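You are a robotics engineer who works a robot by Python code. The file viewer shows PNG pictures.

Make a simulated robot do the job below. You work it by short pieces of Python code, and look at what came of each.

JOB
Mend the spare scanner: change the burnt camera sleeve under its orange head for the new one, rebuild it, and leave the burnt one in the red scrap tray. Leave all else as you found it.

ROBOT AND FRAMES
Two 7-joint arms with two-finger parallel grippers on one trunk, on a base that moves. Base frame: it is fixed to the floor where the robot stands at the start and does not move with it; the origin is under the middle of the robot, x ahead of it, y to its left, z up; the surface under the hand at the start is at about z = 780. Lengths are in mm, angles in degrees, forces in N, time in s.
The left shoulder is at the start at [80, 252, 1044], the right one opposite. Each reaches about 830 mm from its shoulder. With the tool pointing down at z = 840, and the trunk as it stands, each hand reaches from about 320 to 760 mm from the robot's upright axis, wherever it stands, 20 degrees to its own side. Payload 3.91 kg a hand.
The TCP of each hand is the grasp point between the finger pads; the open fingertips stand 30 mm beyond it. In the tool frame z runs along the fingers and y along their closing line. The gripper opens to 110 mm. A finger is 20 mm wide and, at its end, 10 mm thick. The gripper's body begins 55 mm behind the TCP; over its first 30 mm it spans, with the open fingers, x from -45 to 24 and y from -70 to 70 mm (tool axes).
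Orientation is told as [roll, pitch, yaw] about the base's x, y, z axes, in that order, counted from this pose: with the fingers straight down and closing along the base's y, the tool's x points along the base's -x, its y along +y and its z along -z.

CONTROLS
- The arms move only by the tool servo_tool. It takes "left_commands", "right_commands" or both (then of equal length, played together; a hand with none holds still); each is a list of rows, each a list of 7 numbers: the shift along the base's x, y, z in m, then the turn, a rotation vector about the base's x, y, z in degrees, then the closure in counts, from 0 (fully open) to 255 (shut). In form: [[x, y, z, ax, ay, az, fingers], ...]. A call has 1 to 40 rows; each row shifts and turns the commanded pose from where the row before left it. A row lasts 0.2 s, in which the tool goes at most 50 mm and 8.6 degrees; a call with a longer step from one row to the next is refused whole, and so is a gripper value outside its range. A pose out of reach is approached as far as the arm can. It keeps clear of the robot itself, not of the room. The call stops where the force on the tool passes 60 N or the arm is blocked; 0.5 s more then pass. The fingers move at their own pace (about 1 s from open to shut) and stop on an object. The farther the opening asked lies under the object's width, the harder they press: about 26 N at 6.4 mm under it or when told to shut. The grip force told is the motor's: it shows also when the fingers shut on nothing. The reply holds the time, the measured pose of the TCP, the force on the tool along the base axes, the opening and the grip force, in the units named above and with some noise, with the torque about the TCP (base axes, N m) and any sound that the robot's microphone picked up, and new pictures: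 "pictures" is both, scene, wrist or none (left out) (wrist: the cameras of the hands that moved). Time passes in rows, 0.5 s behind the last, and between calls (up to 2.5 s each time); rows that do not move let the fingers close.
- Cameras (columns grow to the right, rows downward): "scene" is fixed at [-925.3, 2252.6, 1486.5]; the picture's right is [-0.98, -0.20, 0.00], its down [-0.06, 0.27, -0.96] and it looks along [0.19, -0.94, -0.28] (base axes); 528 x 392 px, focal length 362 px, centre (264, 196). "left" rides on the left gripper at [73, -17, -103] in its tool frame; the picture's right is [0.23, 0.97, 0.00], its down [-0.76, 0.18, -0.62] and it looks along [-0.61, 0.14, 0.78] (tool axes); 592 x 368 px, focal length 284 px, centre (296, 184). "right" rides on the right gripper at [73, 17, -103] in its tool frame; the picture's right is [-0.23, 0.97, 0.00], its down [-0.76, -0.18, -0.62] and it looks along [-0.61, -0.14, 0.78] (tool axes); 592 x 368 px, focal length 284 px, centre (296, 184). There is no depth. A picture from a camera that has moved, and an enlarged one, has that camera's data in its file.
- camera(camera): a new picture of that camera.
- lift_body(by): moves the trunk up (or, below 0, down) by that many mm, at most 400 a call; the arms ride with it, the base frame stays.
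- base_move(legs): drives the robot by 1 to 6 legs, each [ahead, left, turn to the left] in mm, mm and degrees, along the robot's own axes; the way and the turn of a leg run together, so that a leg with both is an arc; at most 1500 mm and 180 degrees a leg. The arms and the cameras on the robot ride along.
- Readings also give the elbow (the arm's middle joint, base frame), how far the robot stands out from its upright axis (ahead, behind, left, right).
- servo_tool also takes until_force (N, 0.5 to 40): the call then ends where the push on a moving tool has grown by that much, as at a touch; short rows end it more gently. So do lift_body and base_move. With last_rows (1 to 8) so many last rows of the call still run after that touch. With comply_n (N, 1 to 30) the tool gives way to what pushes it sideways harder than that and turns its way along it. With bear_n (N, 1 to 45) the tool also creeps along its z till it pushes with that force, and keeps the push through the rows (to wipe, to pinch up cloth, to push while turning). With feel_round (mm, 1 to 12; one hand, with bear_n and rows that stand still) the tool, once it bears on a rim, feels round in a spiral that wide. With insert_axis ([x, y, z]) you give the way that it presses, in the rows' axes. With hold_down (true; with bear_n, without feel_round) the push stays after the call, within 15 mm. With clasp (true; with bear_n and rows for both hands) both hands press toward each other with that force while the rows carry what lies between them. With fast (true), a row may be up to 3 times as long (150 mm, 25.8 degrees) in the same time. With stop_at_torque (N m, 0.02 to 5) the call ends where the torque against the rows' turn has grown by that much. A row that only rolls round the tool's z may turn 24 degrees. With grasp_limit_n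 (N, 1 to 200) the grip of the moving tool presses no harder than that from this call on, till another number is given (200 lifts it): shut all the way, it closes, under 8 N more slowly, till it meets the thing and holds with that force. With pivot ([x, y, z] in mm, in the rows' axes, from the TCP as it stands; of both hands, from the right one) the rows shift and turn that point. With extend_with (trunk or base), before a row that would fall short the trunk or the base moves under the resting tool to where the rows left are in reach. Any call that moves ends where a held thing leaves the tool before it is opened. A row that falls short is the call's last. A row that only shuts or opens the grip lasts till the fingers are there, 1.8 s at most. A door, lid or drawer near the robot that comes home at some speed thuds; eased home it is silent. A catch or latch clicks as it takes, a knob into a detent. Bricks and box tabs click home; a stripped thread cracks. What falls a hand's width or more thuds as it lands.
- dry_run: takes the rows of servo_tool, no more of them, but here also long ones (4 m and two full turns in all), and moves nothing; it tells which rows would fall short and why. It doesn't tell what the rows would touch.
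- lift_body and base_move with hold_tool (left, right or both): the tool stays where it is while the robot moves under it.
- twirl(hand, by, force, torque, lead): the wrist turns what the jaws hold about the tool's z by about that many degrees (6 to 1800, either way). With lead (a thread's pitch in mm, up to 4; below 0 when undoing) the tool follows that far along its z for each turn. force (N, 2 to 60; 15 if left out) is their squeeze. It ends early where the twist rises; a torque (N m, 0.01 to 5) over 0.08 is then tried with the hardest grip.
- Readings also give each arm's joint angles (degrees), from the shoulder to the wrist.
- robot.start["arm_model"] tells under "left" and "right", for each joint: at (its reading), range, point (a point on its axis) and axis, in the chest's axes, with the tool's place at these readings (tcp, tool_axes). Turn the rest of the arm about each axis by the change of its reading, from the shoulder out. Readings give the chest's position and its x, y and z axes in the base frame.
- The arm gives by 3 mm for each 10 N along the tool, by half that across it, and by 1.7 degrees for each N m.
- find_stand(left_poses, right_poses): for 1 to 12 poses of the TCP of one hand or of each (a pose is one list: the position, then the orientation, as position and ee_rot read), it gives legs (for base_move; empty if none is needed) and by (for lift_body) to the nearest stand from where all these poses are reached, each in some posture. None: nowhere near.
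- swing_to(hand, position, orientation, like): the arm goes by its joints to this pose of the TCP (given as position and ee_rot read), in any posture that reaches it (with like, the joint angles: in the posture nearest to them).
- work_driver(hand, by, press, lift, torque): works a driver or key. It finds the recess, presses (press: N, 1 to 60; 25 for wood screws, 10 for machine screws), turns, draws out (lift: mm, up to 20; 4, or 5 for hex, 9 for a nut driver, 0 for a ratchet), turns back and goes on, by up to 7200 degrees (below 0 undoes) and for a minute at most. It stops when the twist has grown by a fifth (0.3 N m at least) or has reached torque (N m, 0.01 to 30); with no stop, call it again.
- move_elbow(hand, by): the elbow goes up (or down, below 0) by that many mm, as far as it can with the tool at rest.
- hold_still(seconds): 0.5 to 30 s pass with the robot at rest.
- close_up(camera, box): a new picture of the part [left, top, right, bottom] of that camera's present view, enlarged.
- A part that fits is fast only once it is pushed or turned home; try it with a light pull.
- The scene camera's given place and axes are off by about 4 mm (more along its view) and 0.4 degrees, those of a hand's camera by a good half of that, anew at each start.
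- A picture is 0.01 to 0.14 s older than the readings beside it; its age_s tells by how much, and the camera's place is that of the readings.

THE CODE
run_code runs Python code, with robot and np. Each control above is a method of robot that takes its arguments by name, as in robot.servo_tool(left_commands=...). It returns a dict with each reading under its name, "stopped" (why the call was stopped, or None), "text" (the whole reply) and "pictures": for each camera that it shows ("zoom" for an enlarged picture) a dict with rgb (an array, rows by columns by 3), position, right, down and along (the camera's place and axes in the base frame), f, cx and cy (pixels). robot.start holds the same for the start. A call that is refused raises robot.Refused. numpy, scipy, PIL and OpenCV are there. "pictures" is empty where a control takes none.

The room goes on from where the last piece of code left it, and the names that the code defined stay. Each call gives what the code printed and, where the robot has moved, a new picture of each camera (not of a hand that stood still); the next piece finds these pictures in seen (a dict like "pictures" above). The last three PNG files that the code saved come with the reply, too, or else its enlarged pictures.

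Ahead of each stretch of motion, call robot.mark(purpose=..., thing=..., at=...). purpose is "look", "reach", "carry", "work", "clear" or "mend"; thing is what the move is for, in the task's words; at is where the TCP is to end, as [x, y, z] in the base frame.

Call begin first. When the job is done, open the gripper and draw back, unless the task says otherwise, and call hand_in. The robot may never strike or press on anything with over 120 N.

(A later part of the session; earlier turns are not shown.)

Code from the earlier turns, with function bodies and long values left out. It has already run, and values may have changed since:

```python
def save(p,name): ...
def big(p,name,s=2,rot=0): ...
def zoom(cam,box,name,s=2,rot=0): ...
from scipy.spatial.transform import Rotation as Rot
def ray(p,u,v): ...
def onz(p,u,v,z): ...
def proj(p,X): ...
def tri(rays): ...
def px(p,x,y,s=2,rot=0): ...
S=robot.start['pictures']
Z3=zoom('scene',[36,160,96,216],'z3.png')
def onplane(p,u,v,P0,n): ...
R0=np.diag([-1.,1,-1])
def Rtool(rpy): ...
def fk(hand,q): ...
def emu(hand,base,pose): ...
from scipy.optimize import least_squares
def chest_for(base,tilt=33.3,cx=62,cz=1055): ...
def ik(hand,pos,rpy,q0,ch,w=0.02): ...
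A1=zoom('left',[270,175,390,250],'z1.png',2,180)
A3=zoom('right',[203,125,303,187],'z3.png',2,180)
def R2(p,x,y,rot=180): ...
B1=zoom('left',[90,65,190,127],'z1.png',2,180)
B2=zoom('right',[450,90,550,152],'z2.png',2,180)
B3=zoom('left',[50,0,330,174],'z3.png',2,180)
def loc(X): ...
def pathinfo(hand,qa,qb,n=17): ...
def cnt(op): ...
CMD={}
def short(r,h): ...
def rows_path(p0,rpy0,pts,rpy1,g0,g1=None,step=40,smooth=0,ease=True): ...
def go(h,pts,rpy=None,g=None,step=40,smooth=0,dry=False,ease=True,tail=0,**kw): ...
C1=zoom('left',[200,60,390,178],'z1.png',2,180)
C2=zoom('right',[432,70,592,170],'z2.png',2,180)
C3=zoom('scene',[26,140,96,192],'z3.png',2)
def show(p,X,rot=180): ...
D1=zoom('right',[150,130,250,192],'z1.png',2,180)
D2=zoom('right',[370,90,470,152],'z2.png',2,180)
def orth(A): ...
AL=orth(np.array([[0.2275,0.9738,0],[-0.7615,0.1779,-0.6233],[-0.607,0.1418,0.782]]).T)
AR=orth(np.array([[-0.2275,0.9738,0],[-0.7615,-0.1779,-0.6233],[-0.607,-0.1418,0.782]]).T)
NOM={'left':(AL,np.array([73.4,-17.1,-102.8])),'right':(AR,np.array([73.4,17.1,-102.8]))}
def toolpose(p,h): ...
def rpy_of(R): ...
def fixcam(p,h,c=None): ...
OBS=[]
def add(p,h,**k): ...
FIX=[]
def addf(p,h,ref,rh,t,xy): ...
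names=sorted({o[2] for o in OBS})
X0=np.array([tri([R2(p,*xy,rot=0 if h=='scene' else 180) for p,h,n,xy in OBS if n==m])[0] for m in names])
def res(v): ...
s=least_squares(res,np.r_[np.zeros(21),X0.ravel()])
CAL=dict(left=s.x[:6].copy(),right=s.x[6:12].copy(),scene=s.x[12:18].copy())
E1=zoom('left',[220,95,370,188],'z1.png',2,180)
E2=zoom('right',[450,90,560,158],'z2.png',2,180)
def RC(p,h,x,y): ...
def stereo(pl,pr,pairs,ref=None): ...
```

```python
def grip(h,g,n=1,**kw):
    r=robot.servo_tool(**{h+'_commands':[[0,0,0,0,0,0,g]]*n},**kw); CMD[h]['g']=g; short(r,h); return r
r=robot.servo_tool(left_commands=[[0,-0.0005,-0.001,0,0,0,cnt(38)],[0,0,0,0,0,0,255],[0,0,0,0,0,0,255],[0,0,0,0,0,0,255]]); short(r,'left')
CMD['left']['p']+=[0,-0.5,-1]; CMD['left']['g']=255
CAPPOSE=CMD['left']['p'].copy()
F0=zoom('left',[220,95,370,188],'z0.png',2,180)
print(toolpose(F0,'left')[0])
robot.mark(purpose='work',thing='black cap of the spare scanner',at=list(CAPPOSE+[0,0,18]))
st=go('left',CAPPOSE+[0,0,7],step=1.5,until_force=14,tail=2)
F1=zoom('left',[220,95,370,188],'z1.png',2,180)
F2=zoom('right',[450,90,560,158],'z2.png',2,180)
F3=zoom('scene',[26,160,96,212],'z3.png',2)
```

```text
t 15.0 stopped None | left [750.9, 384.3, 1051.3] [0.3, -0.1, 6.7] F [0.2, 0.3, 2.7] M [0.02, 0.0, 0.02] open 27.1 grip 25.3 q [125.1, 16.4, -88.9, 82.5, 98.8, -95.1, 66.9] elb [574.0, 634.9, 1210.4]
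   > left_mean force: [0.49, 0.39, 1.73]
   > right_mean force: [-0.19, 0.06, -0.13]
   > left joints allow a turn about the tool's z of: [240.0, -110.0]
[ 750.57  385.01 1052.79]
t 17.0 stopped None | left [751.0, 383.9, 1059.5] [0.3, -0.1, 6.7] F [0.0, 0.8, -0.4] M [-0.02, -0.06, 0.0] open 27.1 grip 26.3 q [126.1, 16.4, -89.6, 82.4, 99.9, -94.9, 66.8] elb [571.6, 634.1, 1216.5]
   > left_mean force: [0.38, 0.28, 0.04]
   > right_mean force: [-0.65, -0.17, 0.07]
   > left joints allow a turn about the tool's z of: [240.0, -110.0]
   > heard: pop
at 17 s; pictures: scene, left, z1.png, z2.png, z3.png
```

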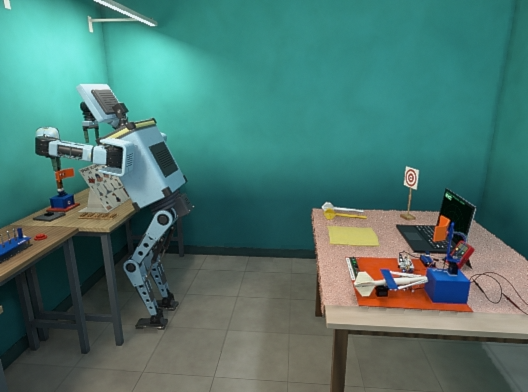

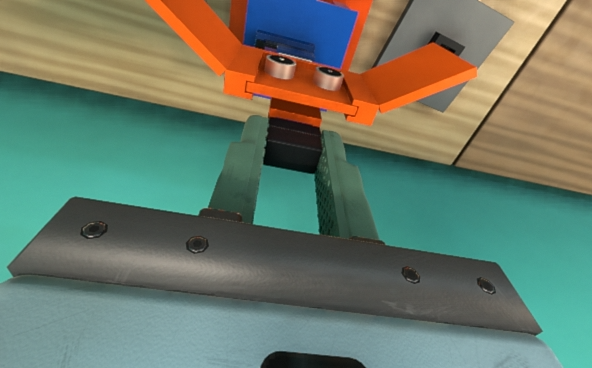

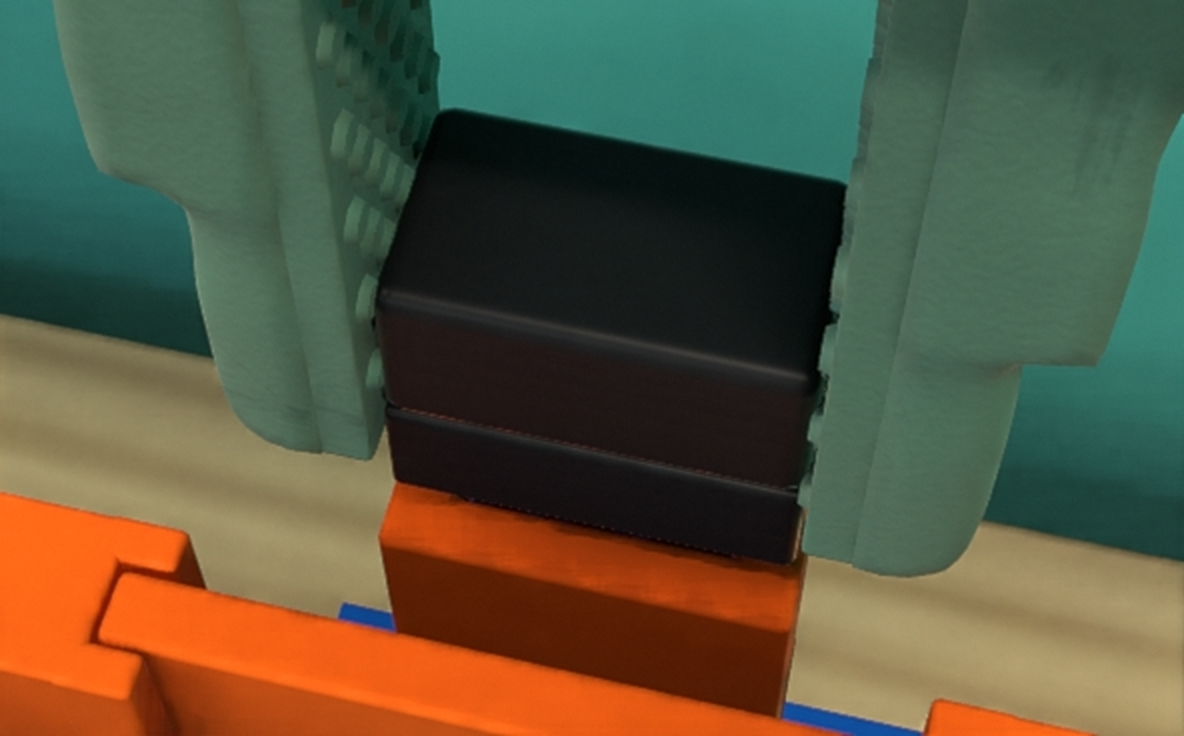

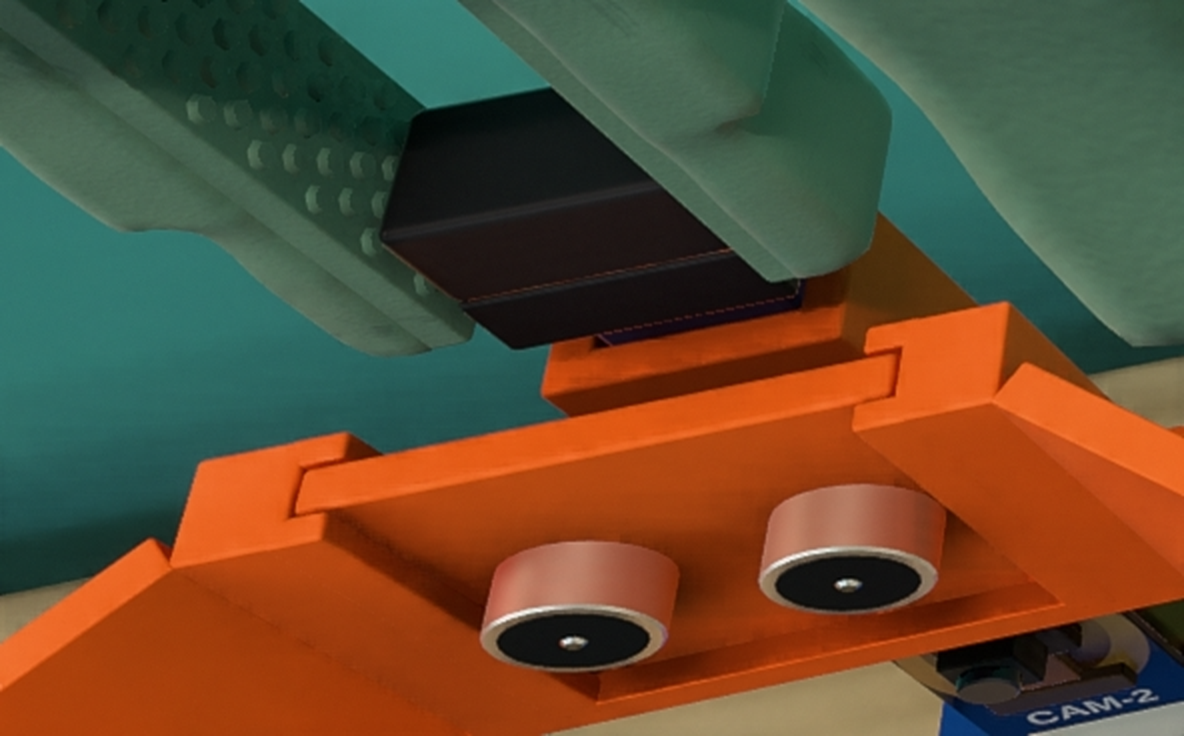

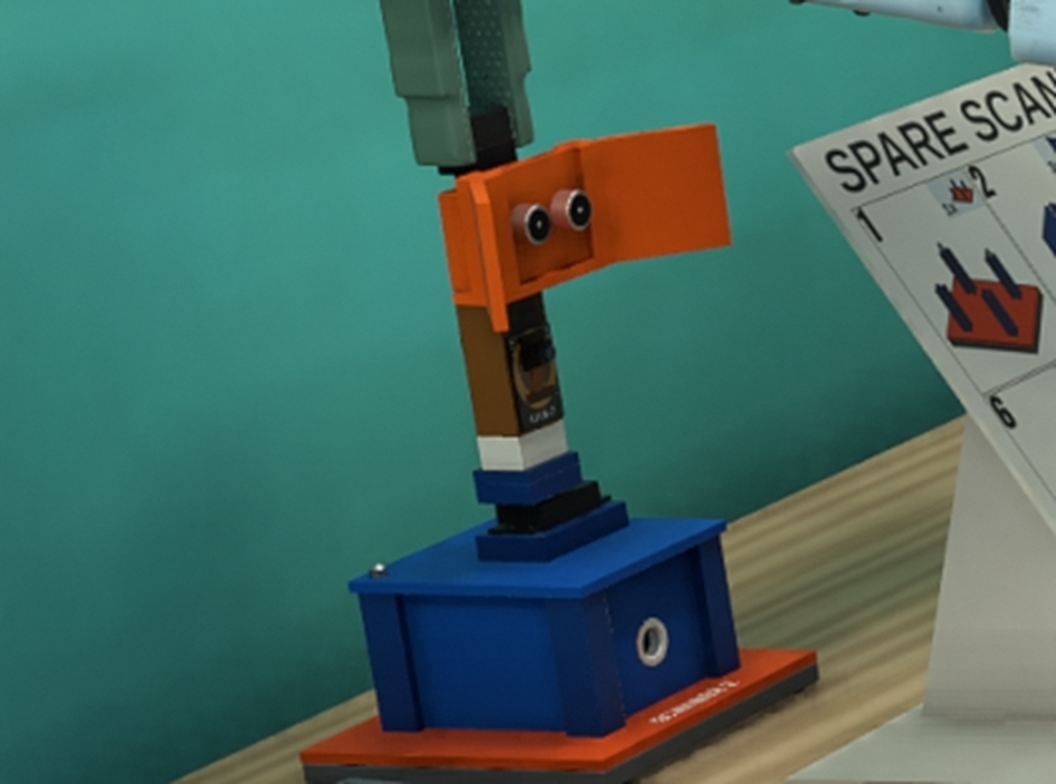

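```python
PARK=np.array([595,565,818.])
robot.mark(purpose='carry',thing='black cap of the spare scanner',at=list(PARK))
path=[CAPPOSE+[0,0,50],[700,540,1090],[595,565,960],[595,565,832]]
t=go('left',path,smooth=60,dry=True); print(t)
if 'every row' in t:
    go('left',path,smooth=60,step=35)
    st=go('left',[595,565,810],step=2,until_force=3,ease=False)
    G1=zoom('left',[200,60,390,178],'z1.png',2,180)
    G3=zoom('scene',[40,185,110,237],'z3.png',2)
    print(toolpose(G1,'left')[0])
```

```text
every row is in reach
t 20.7 stopped None | left [592.1, 564.9, 833.1] [0.3, -0.1, 6.7] F [1.3, -0.3, -0.5] M [-0.02, 0.0, 0.02] open 27.1 grip 25.6 q [103.6, 56.5, -101.7, 123.2, 72.5, -76.1, 69.9] elb [436.2, 818.6, 1105.6]
   > left joints allow a turn about the tool's z of: [240.0, -100.0]
t 23.4 stopped stopped in row 11 (left hand): the force on the tool changed by as much as was asked; the commanded pose now lies on the row's line, as far along as the tool got | left [594.8, 564.8, 816.1] [0.3, -0.1, 6.7] F [-1.1, -0.7, -0.1] M [-0.02, 0.0, 0.01] open 27.1 grip 25.7 q [102.9, 55.4, -103.6, 121.3, 70.9, -73.9, 69.9] elb [441.6, 811.3, 1103.0]
   > left joints allow a turn about the tool's z of: [250.0, -100.0]
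   > stopped in row 11 (left hand): the force on the tool changed by as much as was asked; the commanded pose now lies on the row's line, as far along as the tool got
[594.57 565.02 816.22]
at 23 s; pictures: scene, left, z1.png, z3.png
```

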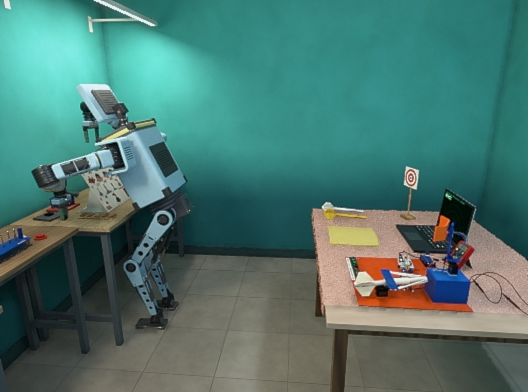

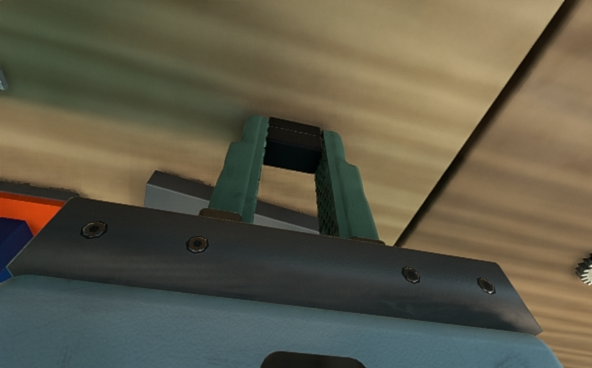

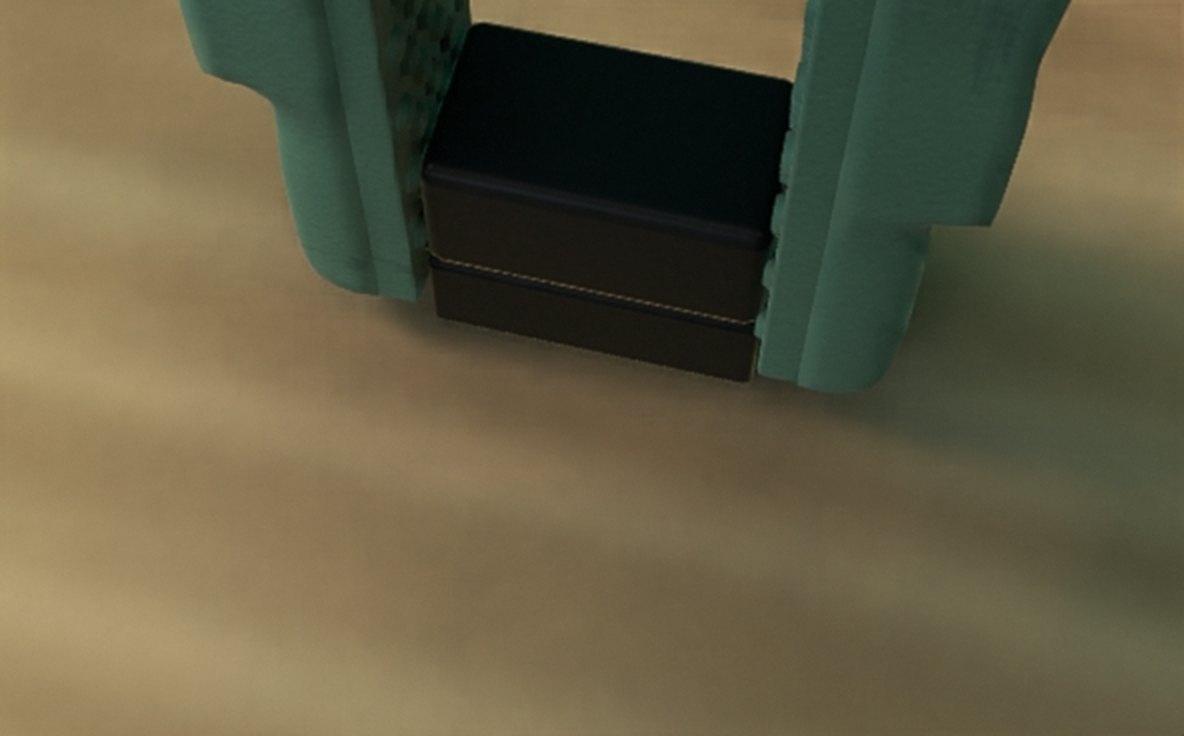

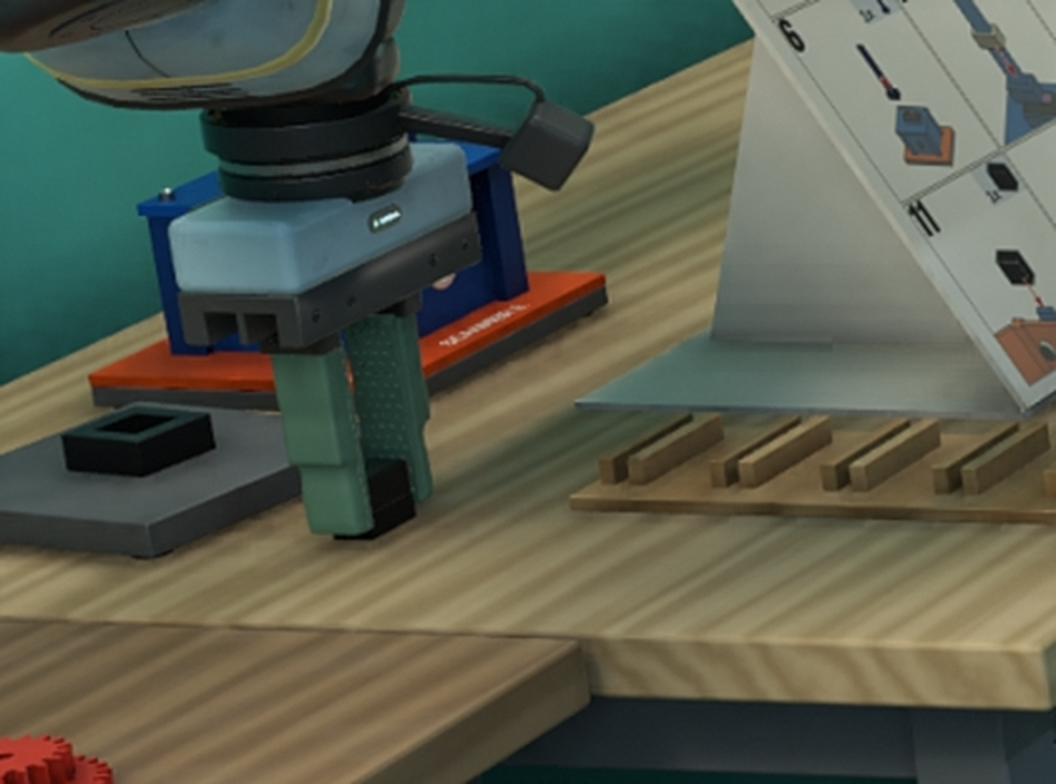

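```python
CMD['left']['p']=np.array([595,565,816.]); PARK=CMD['left']['p'].copy()
robot.mark(purpose='clear',thing='black cap of the spare scanner',at=[595,565,900])
grip('left',cnt(50))
G2=zoom('left',[220,95,370,188],'z0.png',2,180)
HEADPOSE=np.array([750.5,384.5,1018.])
robot.mark(purpose='reach',thing='orange head',at=list(HEADPOSE))
go('left',[[595,565,960],[690,540,1095],[750.5,384.5,1100],[750.5,384.5,1060]],smooth=50,step=38)
st=go('left',HEADPOSE,step=12,until_force=5)
E1=zoom('left',[205,95,385,207],'z1.png',2,180)
E2=zoom('right',[450,90,560,158],'z2.png',2,180)
E3=zoom('scene',[20,160,108,226],'z3.png',2)
print(toolpose(E1,'left')[0],rpy_of(toolpose(E1,'left')[1]),E2['position'])
```

```text
t 23.9 stopped None | left [594.5, 564.9, 815.8] [0.3, -0.1, 6.7] F [0.0, 0.0, 0.4] M [-0.02, 0.03, -0.01] open 50.4 grip 0.0 q [102.8, 55.5, -103.6, 121.5, 70.8, -73.9, 70.0] elb [436.2, 813.9, 1101.9]
   > left_mean force: [0.05, 0.04, 0.19]
   > right_mean force: [0.25, -0.14, 0.05]
   > left joints allow a turn about the tool's z of: [250.0, -100.0]
t 27.4 stopped None | left [749.6, 384.3, 1058.2] [0.2, 0.0, 6.7] F [-0.2, 0.5, 0.3] M [0.01, 0.0, -0.02] open 50.4 grip 0.1 q [126.2, 16.5, -89.4, 82.8, 99.9, -95.1, 67.1] elb [571.8, 634.6, 1214.5]
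   > left joints allow a turn about the tool's z of: [240.0, -130.0]
t 29.5 stopped None | left [750.8, 383.7, 1016.7] [0.2, 0.0, 6.7] F [0.4, 0.3, -0.1] M [0.0, 0.0, 0.01] open 50.4 grip 0.0 q [122.3, 17.0, -90.9, 84.1, 96.6, -92.1, 67.5] elb [574.6, 637.8, 1193.5]
   > left joints allow a turn about the tool's z of: [240.0, -100.0]
[ 750.52  386.23 1017.08] [ 0.21 -0.01  6.62] [ 569.7  171.8 1309.1]
at 30 s; pictures: scene, left, z1.png, z2.png, z3.png
```

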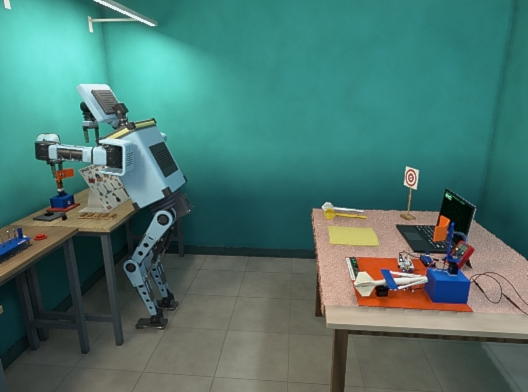

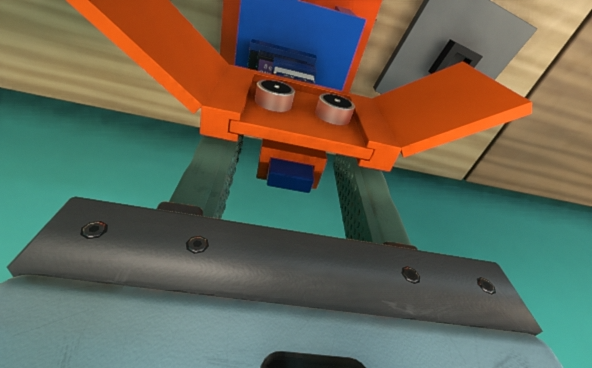

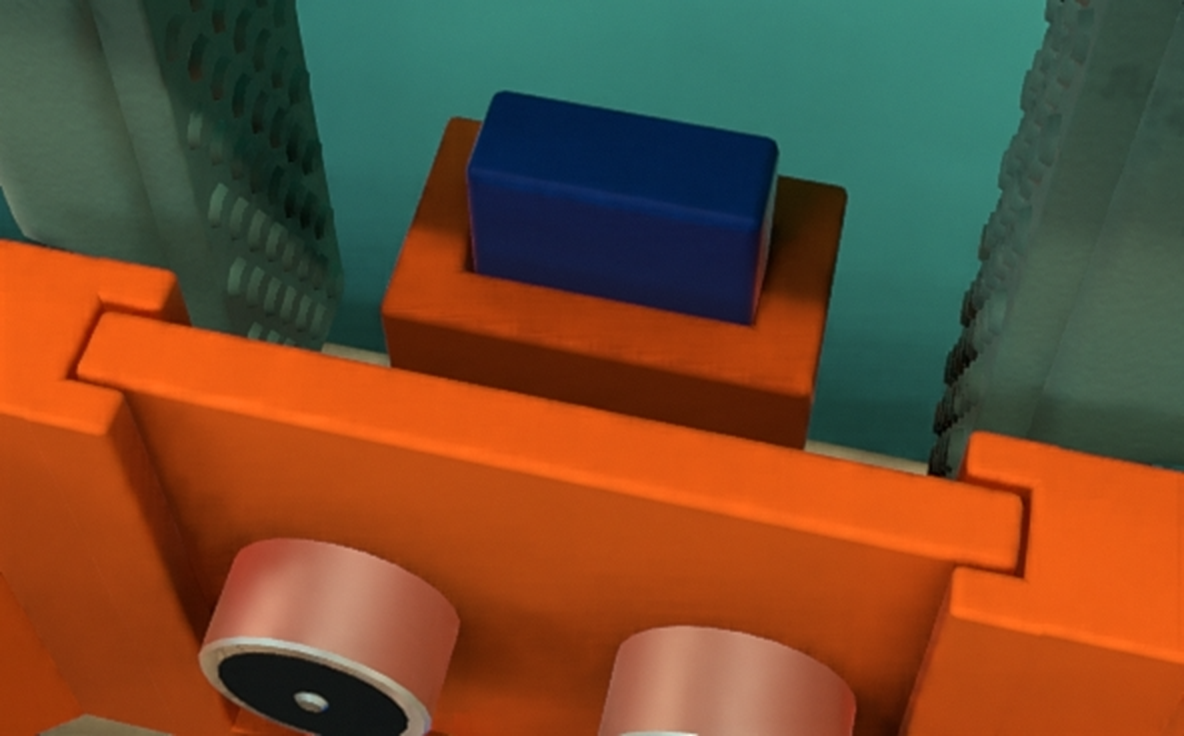

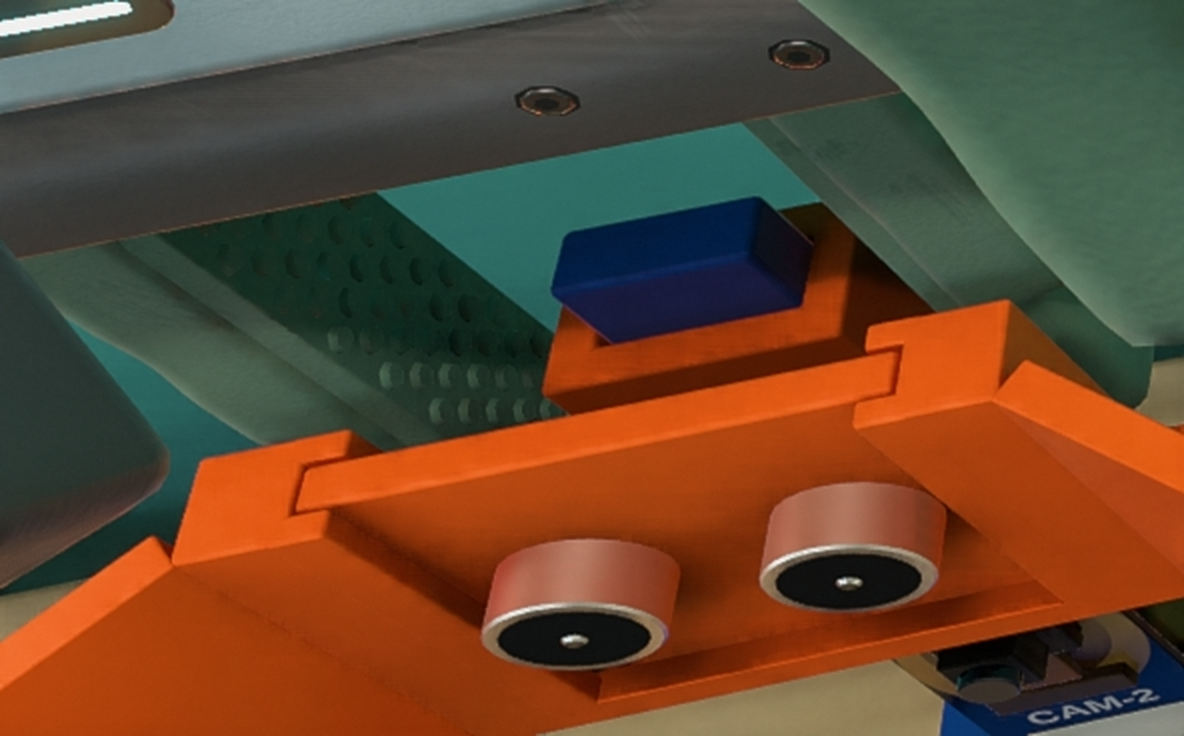

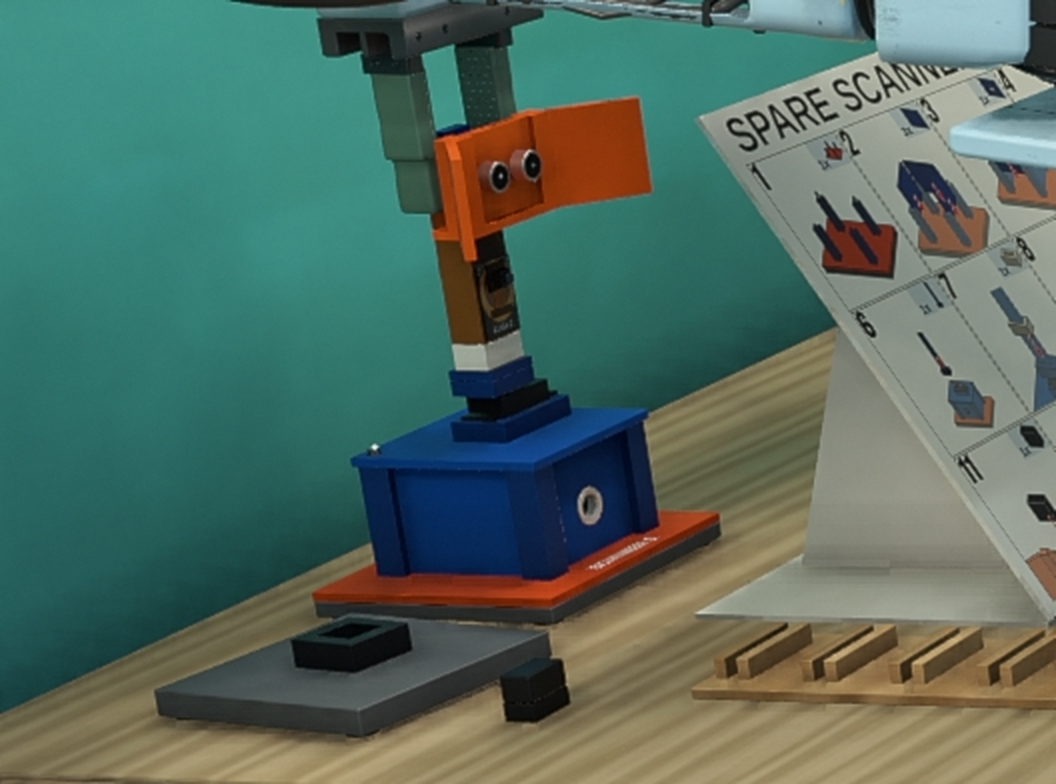

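```python
o=stereo(E1,E2,dict(mFL=((469,176),(552,292)),mFR=((761,225),(752,254)),mBR=((780,140),(759,196)),mBL=((496,90),(565,233)),sFL=((382,315),(541,392)),sFR=((812,397),(841,335)),postR_BL=((973,431),(869,326)),postL_BR=((173,271),(350,430))),toolpose(E1,'left'))
H_open=E1; H_open_r=E2
grip('left',255,3)
H0=zoom('left',[205,95,385,207],'z0.png',2,180)
robot.mark(purpose='work',thing='orange head',at=list(HEADPOSE+[0,0,60]))
st=go('left',HEADPOSE+[0,0,9],step=2,until_force=12,tail=2)
H1=zoom('left',[205,95,385,207],'z1.png',2,180)
H2=zoom('right',[420,60,592,167],'z2.png',2,180)
H3=zoom('scene',[26,160,96,212],'z3.png',2)
```

```text
mFL [ 747.34  395.84 1021.1 ] [  -2.95   15.27 1021.1 ] [0.41, 0.41] [ 2.04  9.93 -3.98]
mFR [ 749.43  375.86 1021.49] [  -3.14   -4.82 1021.49] [0.64, 0.64] [  2.28 -10.16  -4.45]
mBR [ 755.95  376.47 1022.59] [   3.41   -4.95 1022.59] [0.62, 0.62] [ -4.27 -10.3   -5.55]
mBL [ 754.43  396.59 1021.66] [   4.18   15.22 1021.66] [0.61, 0.61] [-5.08  9.86 -4.54]
sFL [ 741.04  400.57 1010.99] [  -8.67   20.68 1010.99] [0.22, 0.22] [ 7.76 15.32  6.15]
sFR [ 743.98  370.02 1011.65] [  -9.21  -10.01 1011.65] [0.5, 0.5] [  8.36 -15.37   5.38]
postR_BL [ 737.48  359.4  1023.82] [ -16.87  -19.82 1023.82] [0.51, 0.51] [ 16.04 -25.13  -6.84]
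postL_BR [ 733.62  411.39 1020.84] [ -14.83   32.28 1020.84] [0.51, 0.51] [13.89 26.96 -3.66]
t 30.7 stopped None | left [750.7, 383.6, 1016.6] [0.2, 0.0, 6.7] F [0.2, 0.3, 0.0] M [0.01, -0.03, 0.03] open 29.5 grip 26.3 q [122.3, 17.0, -90.9, 84.1, 96.6, -92.0, 67.5] elb [574.6, 637.8, 1193.5]
   > left_mean force: [0.19, -0.12, 0.17]
   > right_mean force: [-0.01, 0.01, -0.04]
   > left joints allow a turn about the tool's z of: [240.0, -100.0]
t 32.7 stopped None | left [750.7, 384.7, 1025.9] [0.2, 0.0, 6.7] F [0.0, -0.1, -0.6] M [0.01, 0.02, 0.01] open 29.5 grip 26.5 q [122.9, 16.9, -90.3, 83.8, 97.1, -92.8, 67.4] elb [572.6, 636.5, 1195.5]
   > left_mean force: [0.19, -0.02, -1.01]
   > right_mean force: [-0.23, -0.18, 0.15]
   > left joints allow a turn about the tool's z of: [240.0, -100.0]
at 33 s; pictures: scene, left, z1.png, z2.png, z3.png
```

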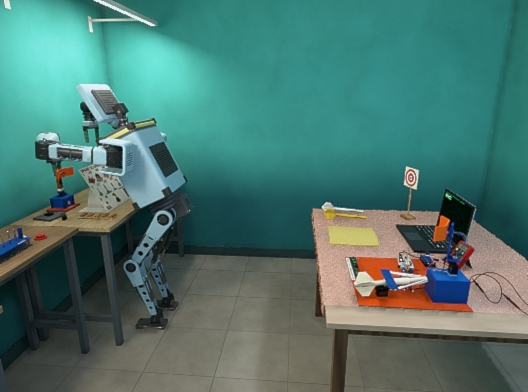

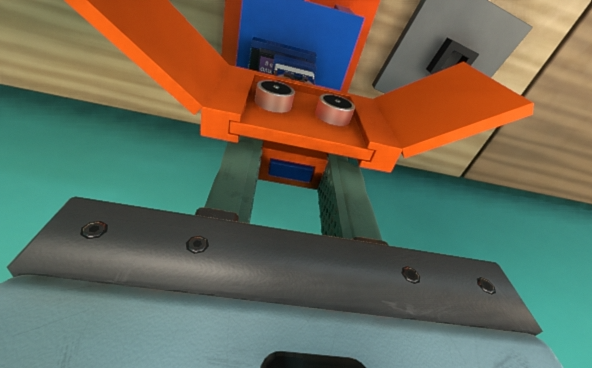

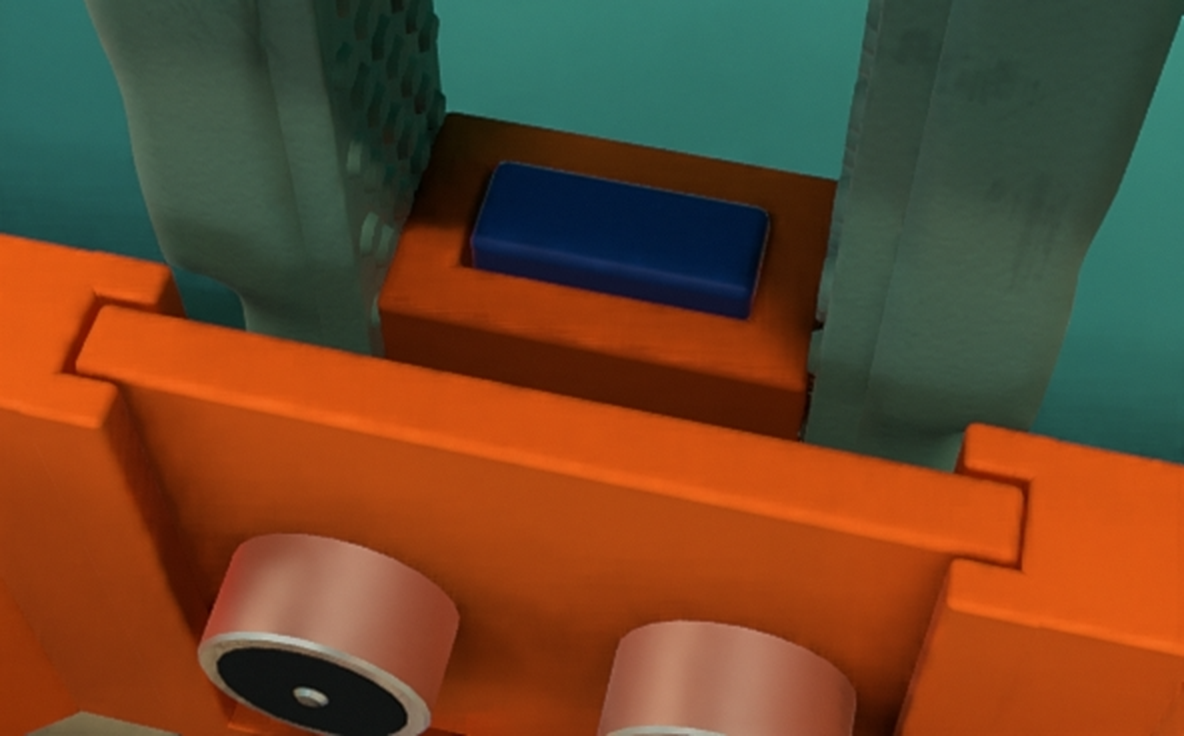

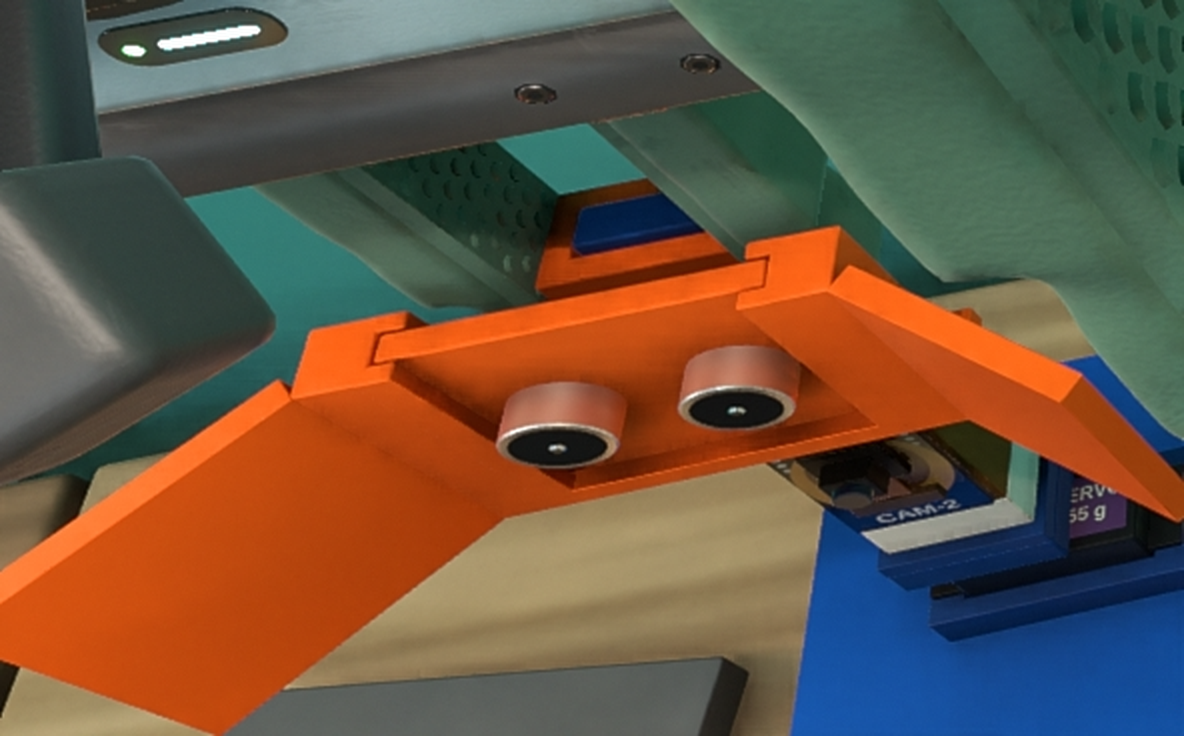

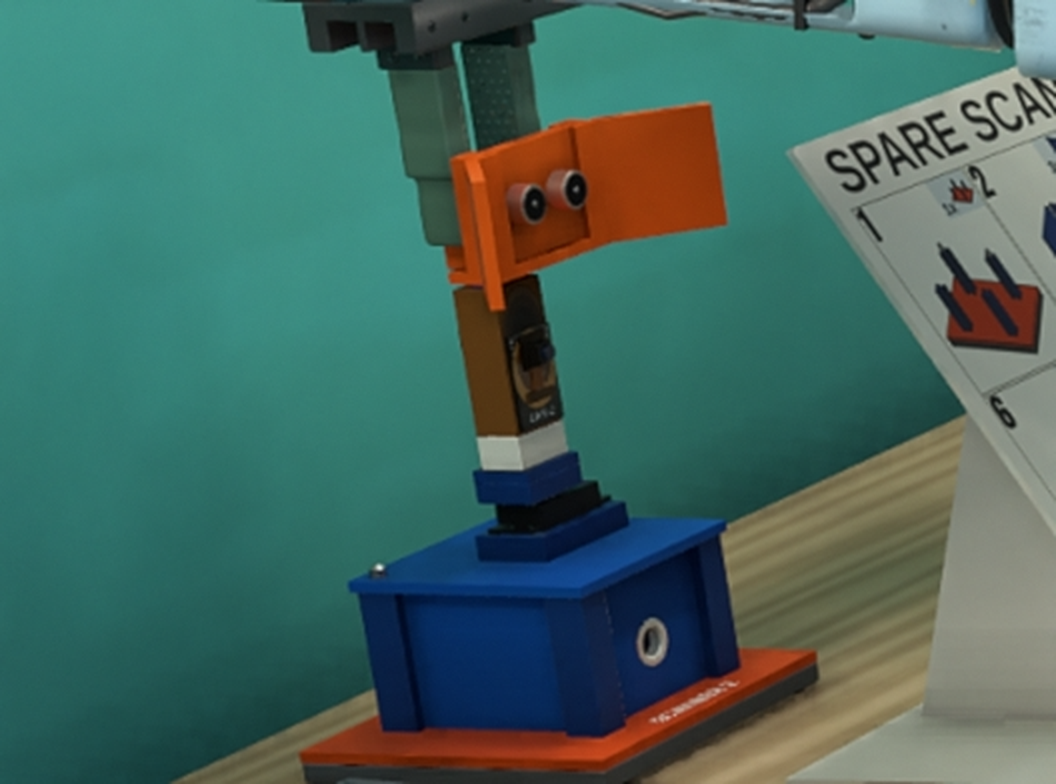

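```python
st=go('left',HEADPOSE+[0,0,59],step=5,until_force=10)
H4=zoom('left',[235,25,335,87],'z1.png',2,180)
H5=zoom('right',[420,60,592,167],'z2.png',2,180)
H6=zoom('scene',[26,150,96,202],'z3.png',2)
CMD['right']=dict(p=np.array([644.4,162.7,1206.5]),rpy=np.array([0,0,6.2]),g=0)
print(st['right_position'],st['right_ee_rot'])
print(go('left',[HEADPOSE+[0,0,90],[672,610,1145]],rpy=[0,0,-15],smooth=25,dry=True))
print(go('right',[[740,365,1130],[750.5,384.5,1075]],rpy=[0,0,6.3],smooth=40,dry=True))
```

```text
t 35.4 stopped None | left [750.3, 382.9, 1075.6] [0.2, 0.0, 6.7] F [-0.3, 0.0, -0.2] M [-0.03, -0.01, 0.0] open 29.5 grip 25.3 q [127.7, 16.1, -88.4, 81.5, 101.1, -96.8, 66.6] elb [575.7, 632.2, 1223.7]
   > left joints allow a turn about the tool's z of: [240.0, -110.0]
[645.0, 163.3, 1205.9] [0.1, 0.0, 6.3]
every row is in reach
right hand would fall short: row 6, 7, 8, 9, 10 (row 6: the arm would meet the other arm; short by 30.0 mm and 0.0 degrees; the last pose is in reach with the trunk moved by -200.0 mm; with extend_with the robot looks for a place from which the rows are in reach)
at 35 s; pictures: scene, left, z1.png, z2.png, z3.png
```

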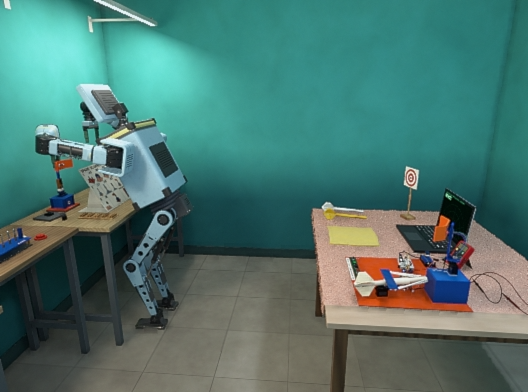

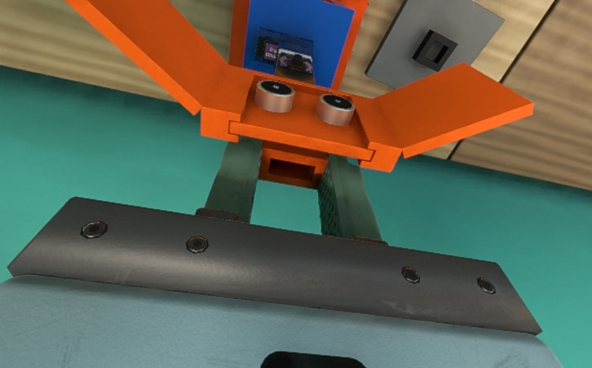

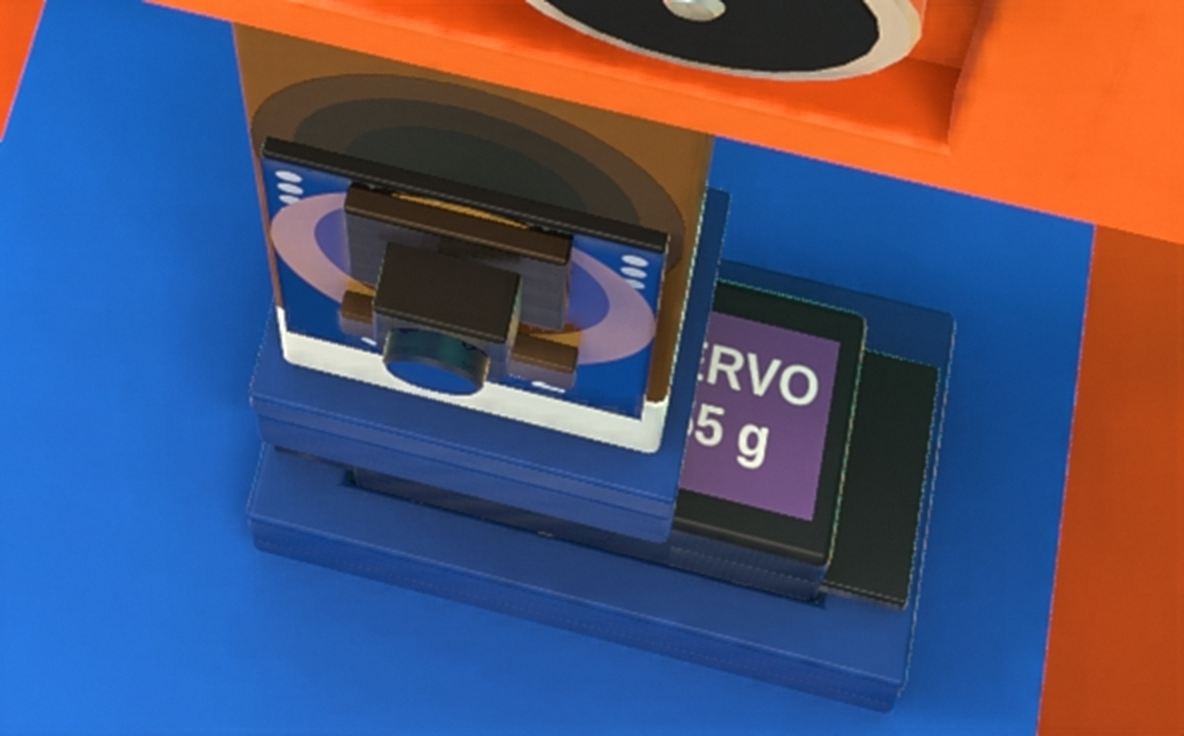

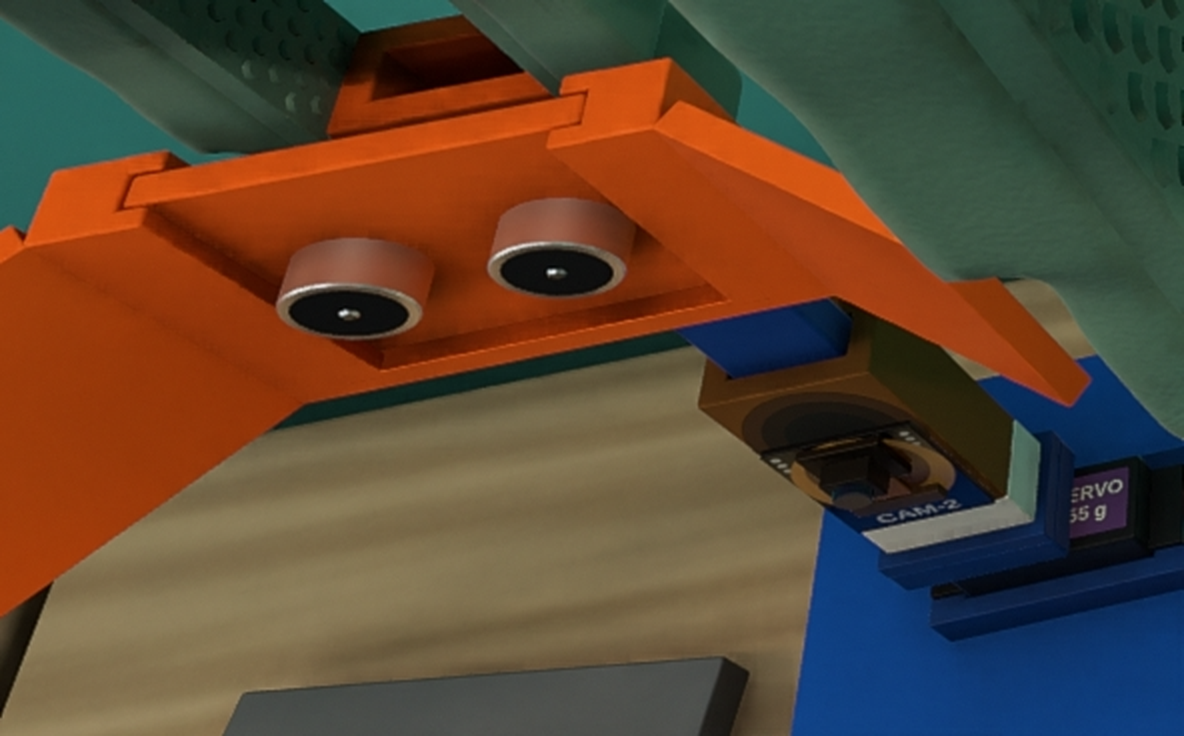

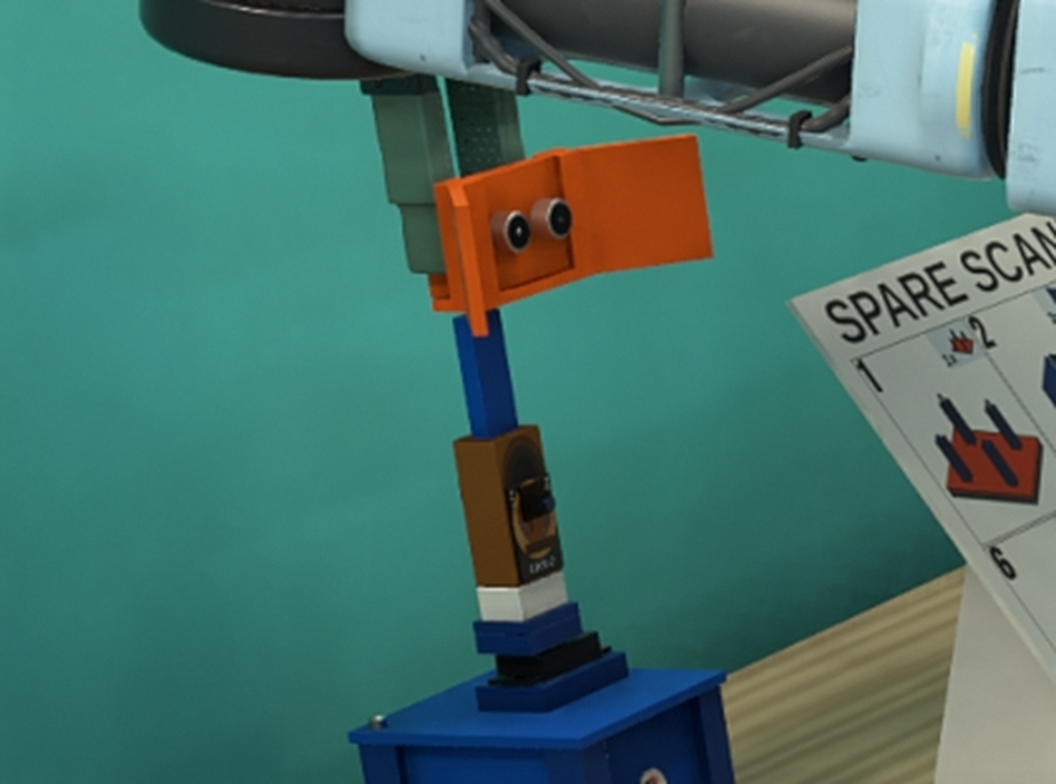

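```python
def go2(L,R,delayL=0,delayR=0,dry=False,**kw):
    rows={}
    for h,a,d in (('left',L,delayL),('right',R,delayR)):
        c=CMD[h]; a.setdefault('rpy',c['rpy']); a.setdefault('g',c['g'])
        rows[h]=[[0,0,0,0,0,0,c['g']]]*d+rows_path(c['p'],c['rpy'],a['pts'],a['rpy'],c['g'],a['g'],a.get('step',35),a.get('smooth',30))
    n=max(map(len,rows.values()))
    for h,a in (('left',L),('right',R)): rows[h]+=[[0,0,0,0,0,0,a['g']]]*(n-len(rows[h]))
    if dry: return robot.dry_run(left_commands=rows['left'],right_commands=rows['right'])['text']
    r=robot.servo_tool(left_commands=rows['left'],right_commands=rows['right'],**kw)
    for h,a in (('left',L),('right',R)):
        CMD[h]=dict(p=np.array(a['pts'][-1],float),rpy=np.array(a['rpy'],float),g=a['g']); short(r,h)
    return r
La=dict(pts=[HEADPOSE+[0,0,95],[672,610,1145]],rpy=[0,0,-15],smooth=25)
Ra=dict(pts=[[745,375,1130],[750.5,384.5,1070]],rpy=[0,0,6.4],g=cnt(50),smooth=40)
t=go2(La,Ra,delayR=4,dry=True); print(t)
robot.mark(purpose='reach',thing='burnt camera sleeve',at=[750.5,384.5,982])
if 'every row' in t:
    st=go2(La,Ra,delayR=4)
    I1=zoom('right',[220,50,380,149],'z1.png',2,180)
    u,v=proj(st['pictures'].get('left',robot.camera(camera='left')['pictures']['left']),[750,385,1010]); print(u,v)
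    I2=zoom('left',[0,90,160,189],'z2.png',2,180)
    I3=zoom('scene',[26,150,96,202],'z3.png',2)
```

```text
every row is in reach
t 38.8 stopped None | left [673.7, 608.8, 1144.3] [0.2, 0.1, -14.8] F [0.1, 0.6, -0.6] M [0.03, -0.01, 0.02] open 29.5 grip 26.2 q [136.1, 51.2, -86.9, 100.3, 106.8, -106.6, 30.9] elb [449.8, 797.6, 1238.9]
   > left joints allow a turn about the tool's z of: [200.0, -140.0]
   > right joints allow a turn about the tool's z of: [300.0, -60.0]
t 38.8 stopped None | right [751.6, 386.1, 1069.1] [-0.1, 0.2, 6.3] F [-0.7, -0.2, -0.3] M [0.03, -0.01, 0.03] open 49.9 grip 0.1 q [130.1, -0.9, -93.8, 65.2, -74.7, 92.8, -114.0] elb [631.4, 102.9, 1235.6]
   > left joints allow a turn about the tool's z of: [200.0, -140.0]
   > right joints allow a turn about the tool's z of: [300.0, -60.0]
73.52704007112536 160.85044540476022
at 39 s; pictures: scene, right, left, z1.png, z2.png, z3.png
```

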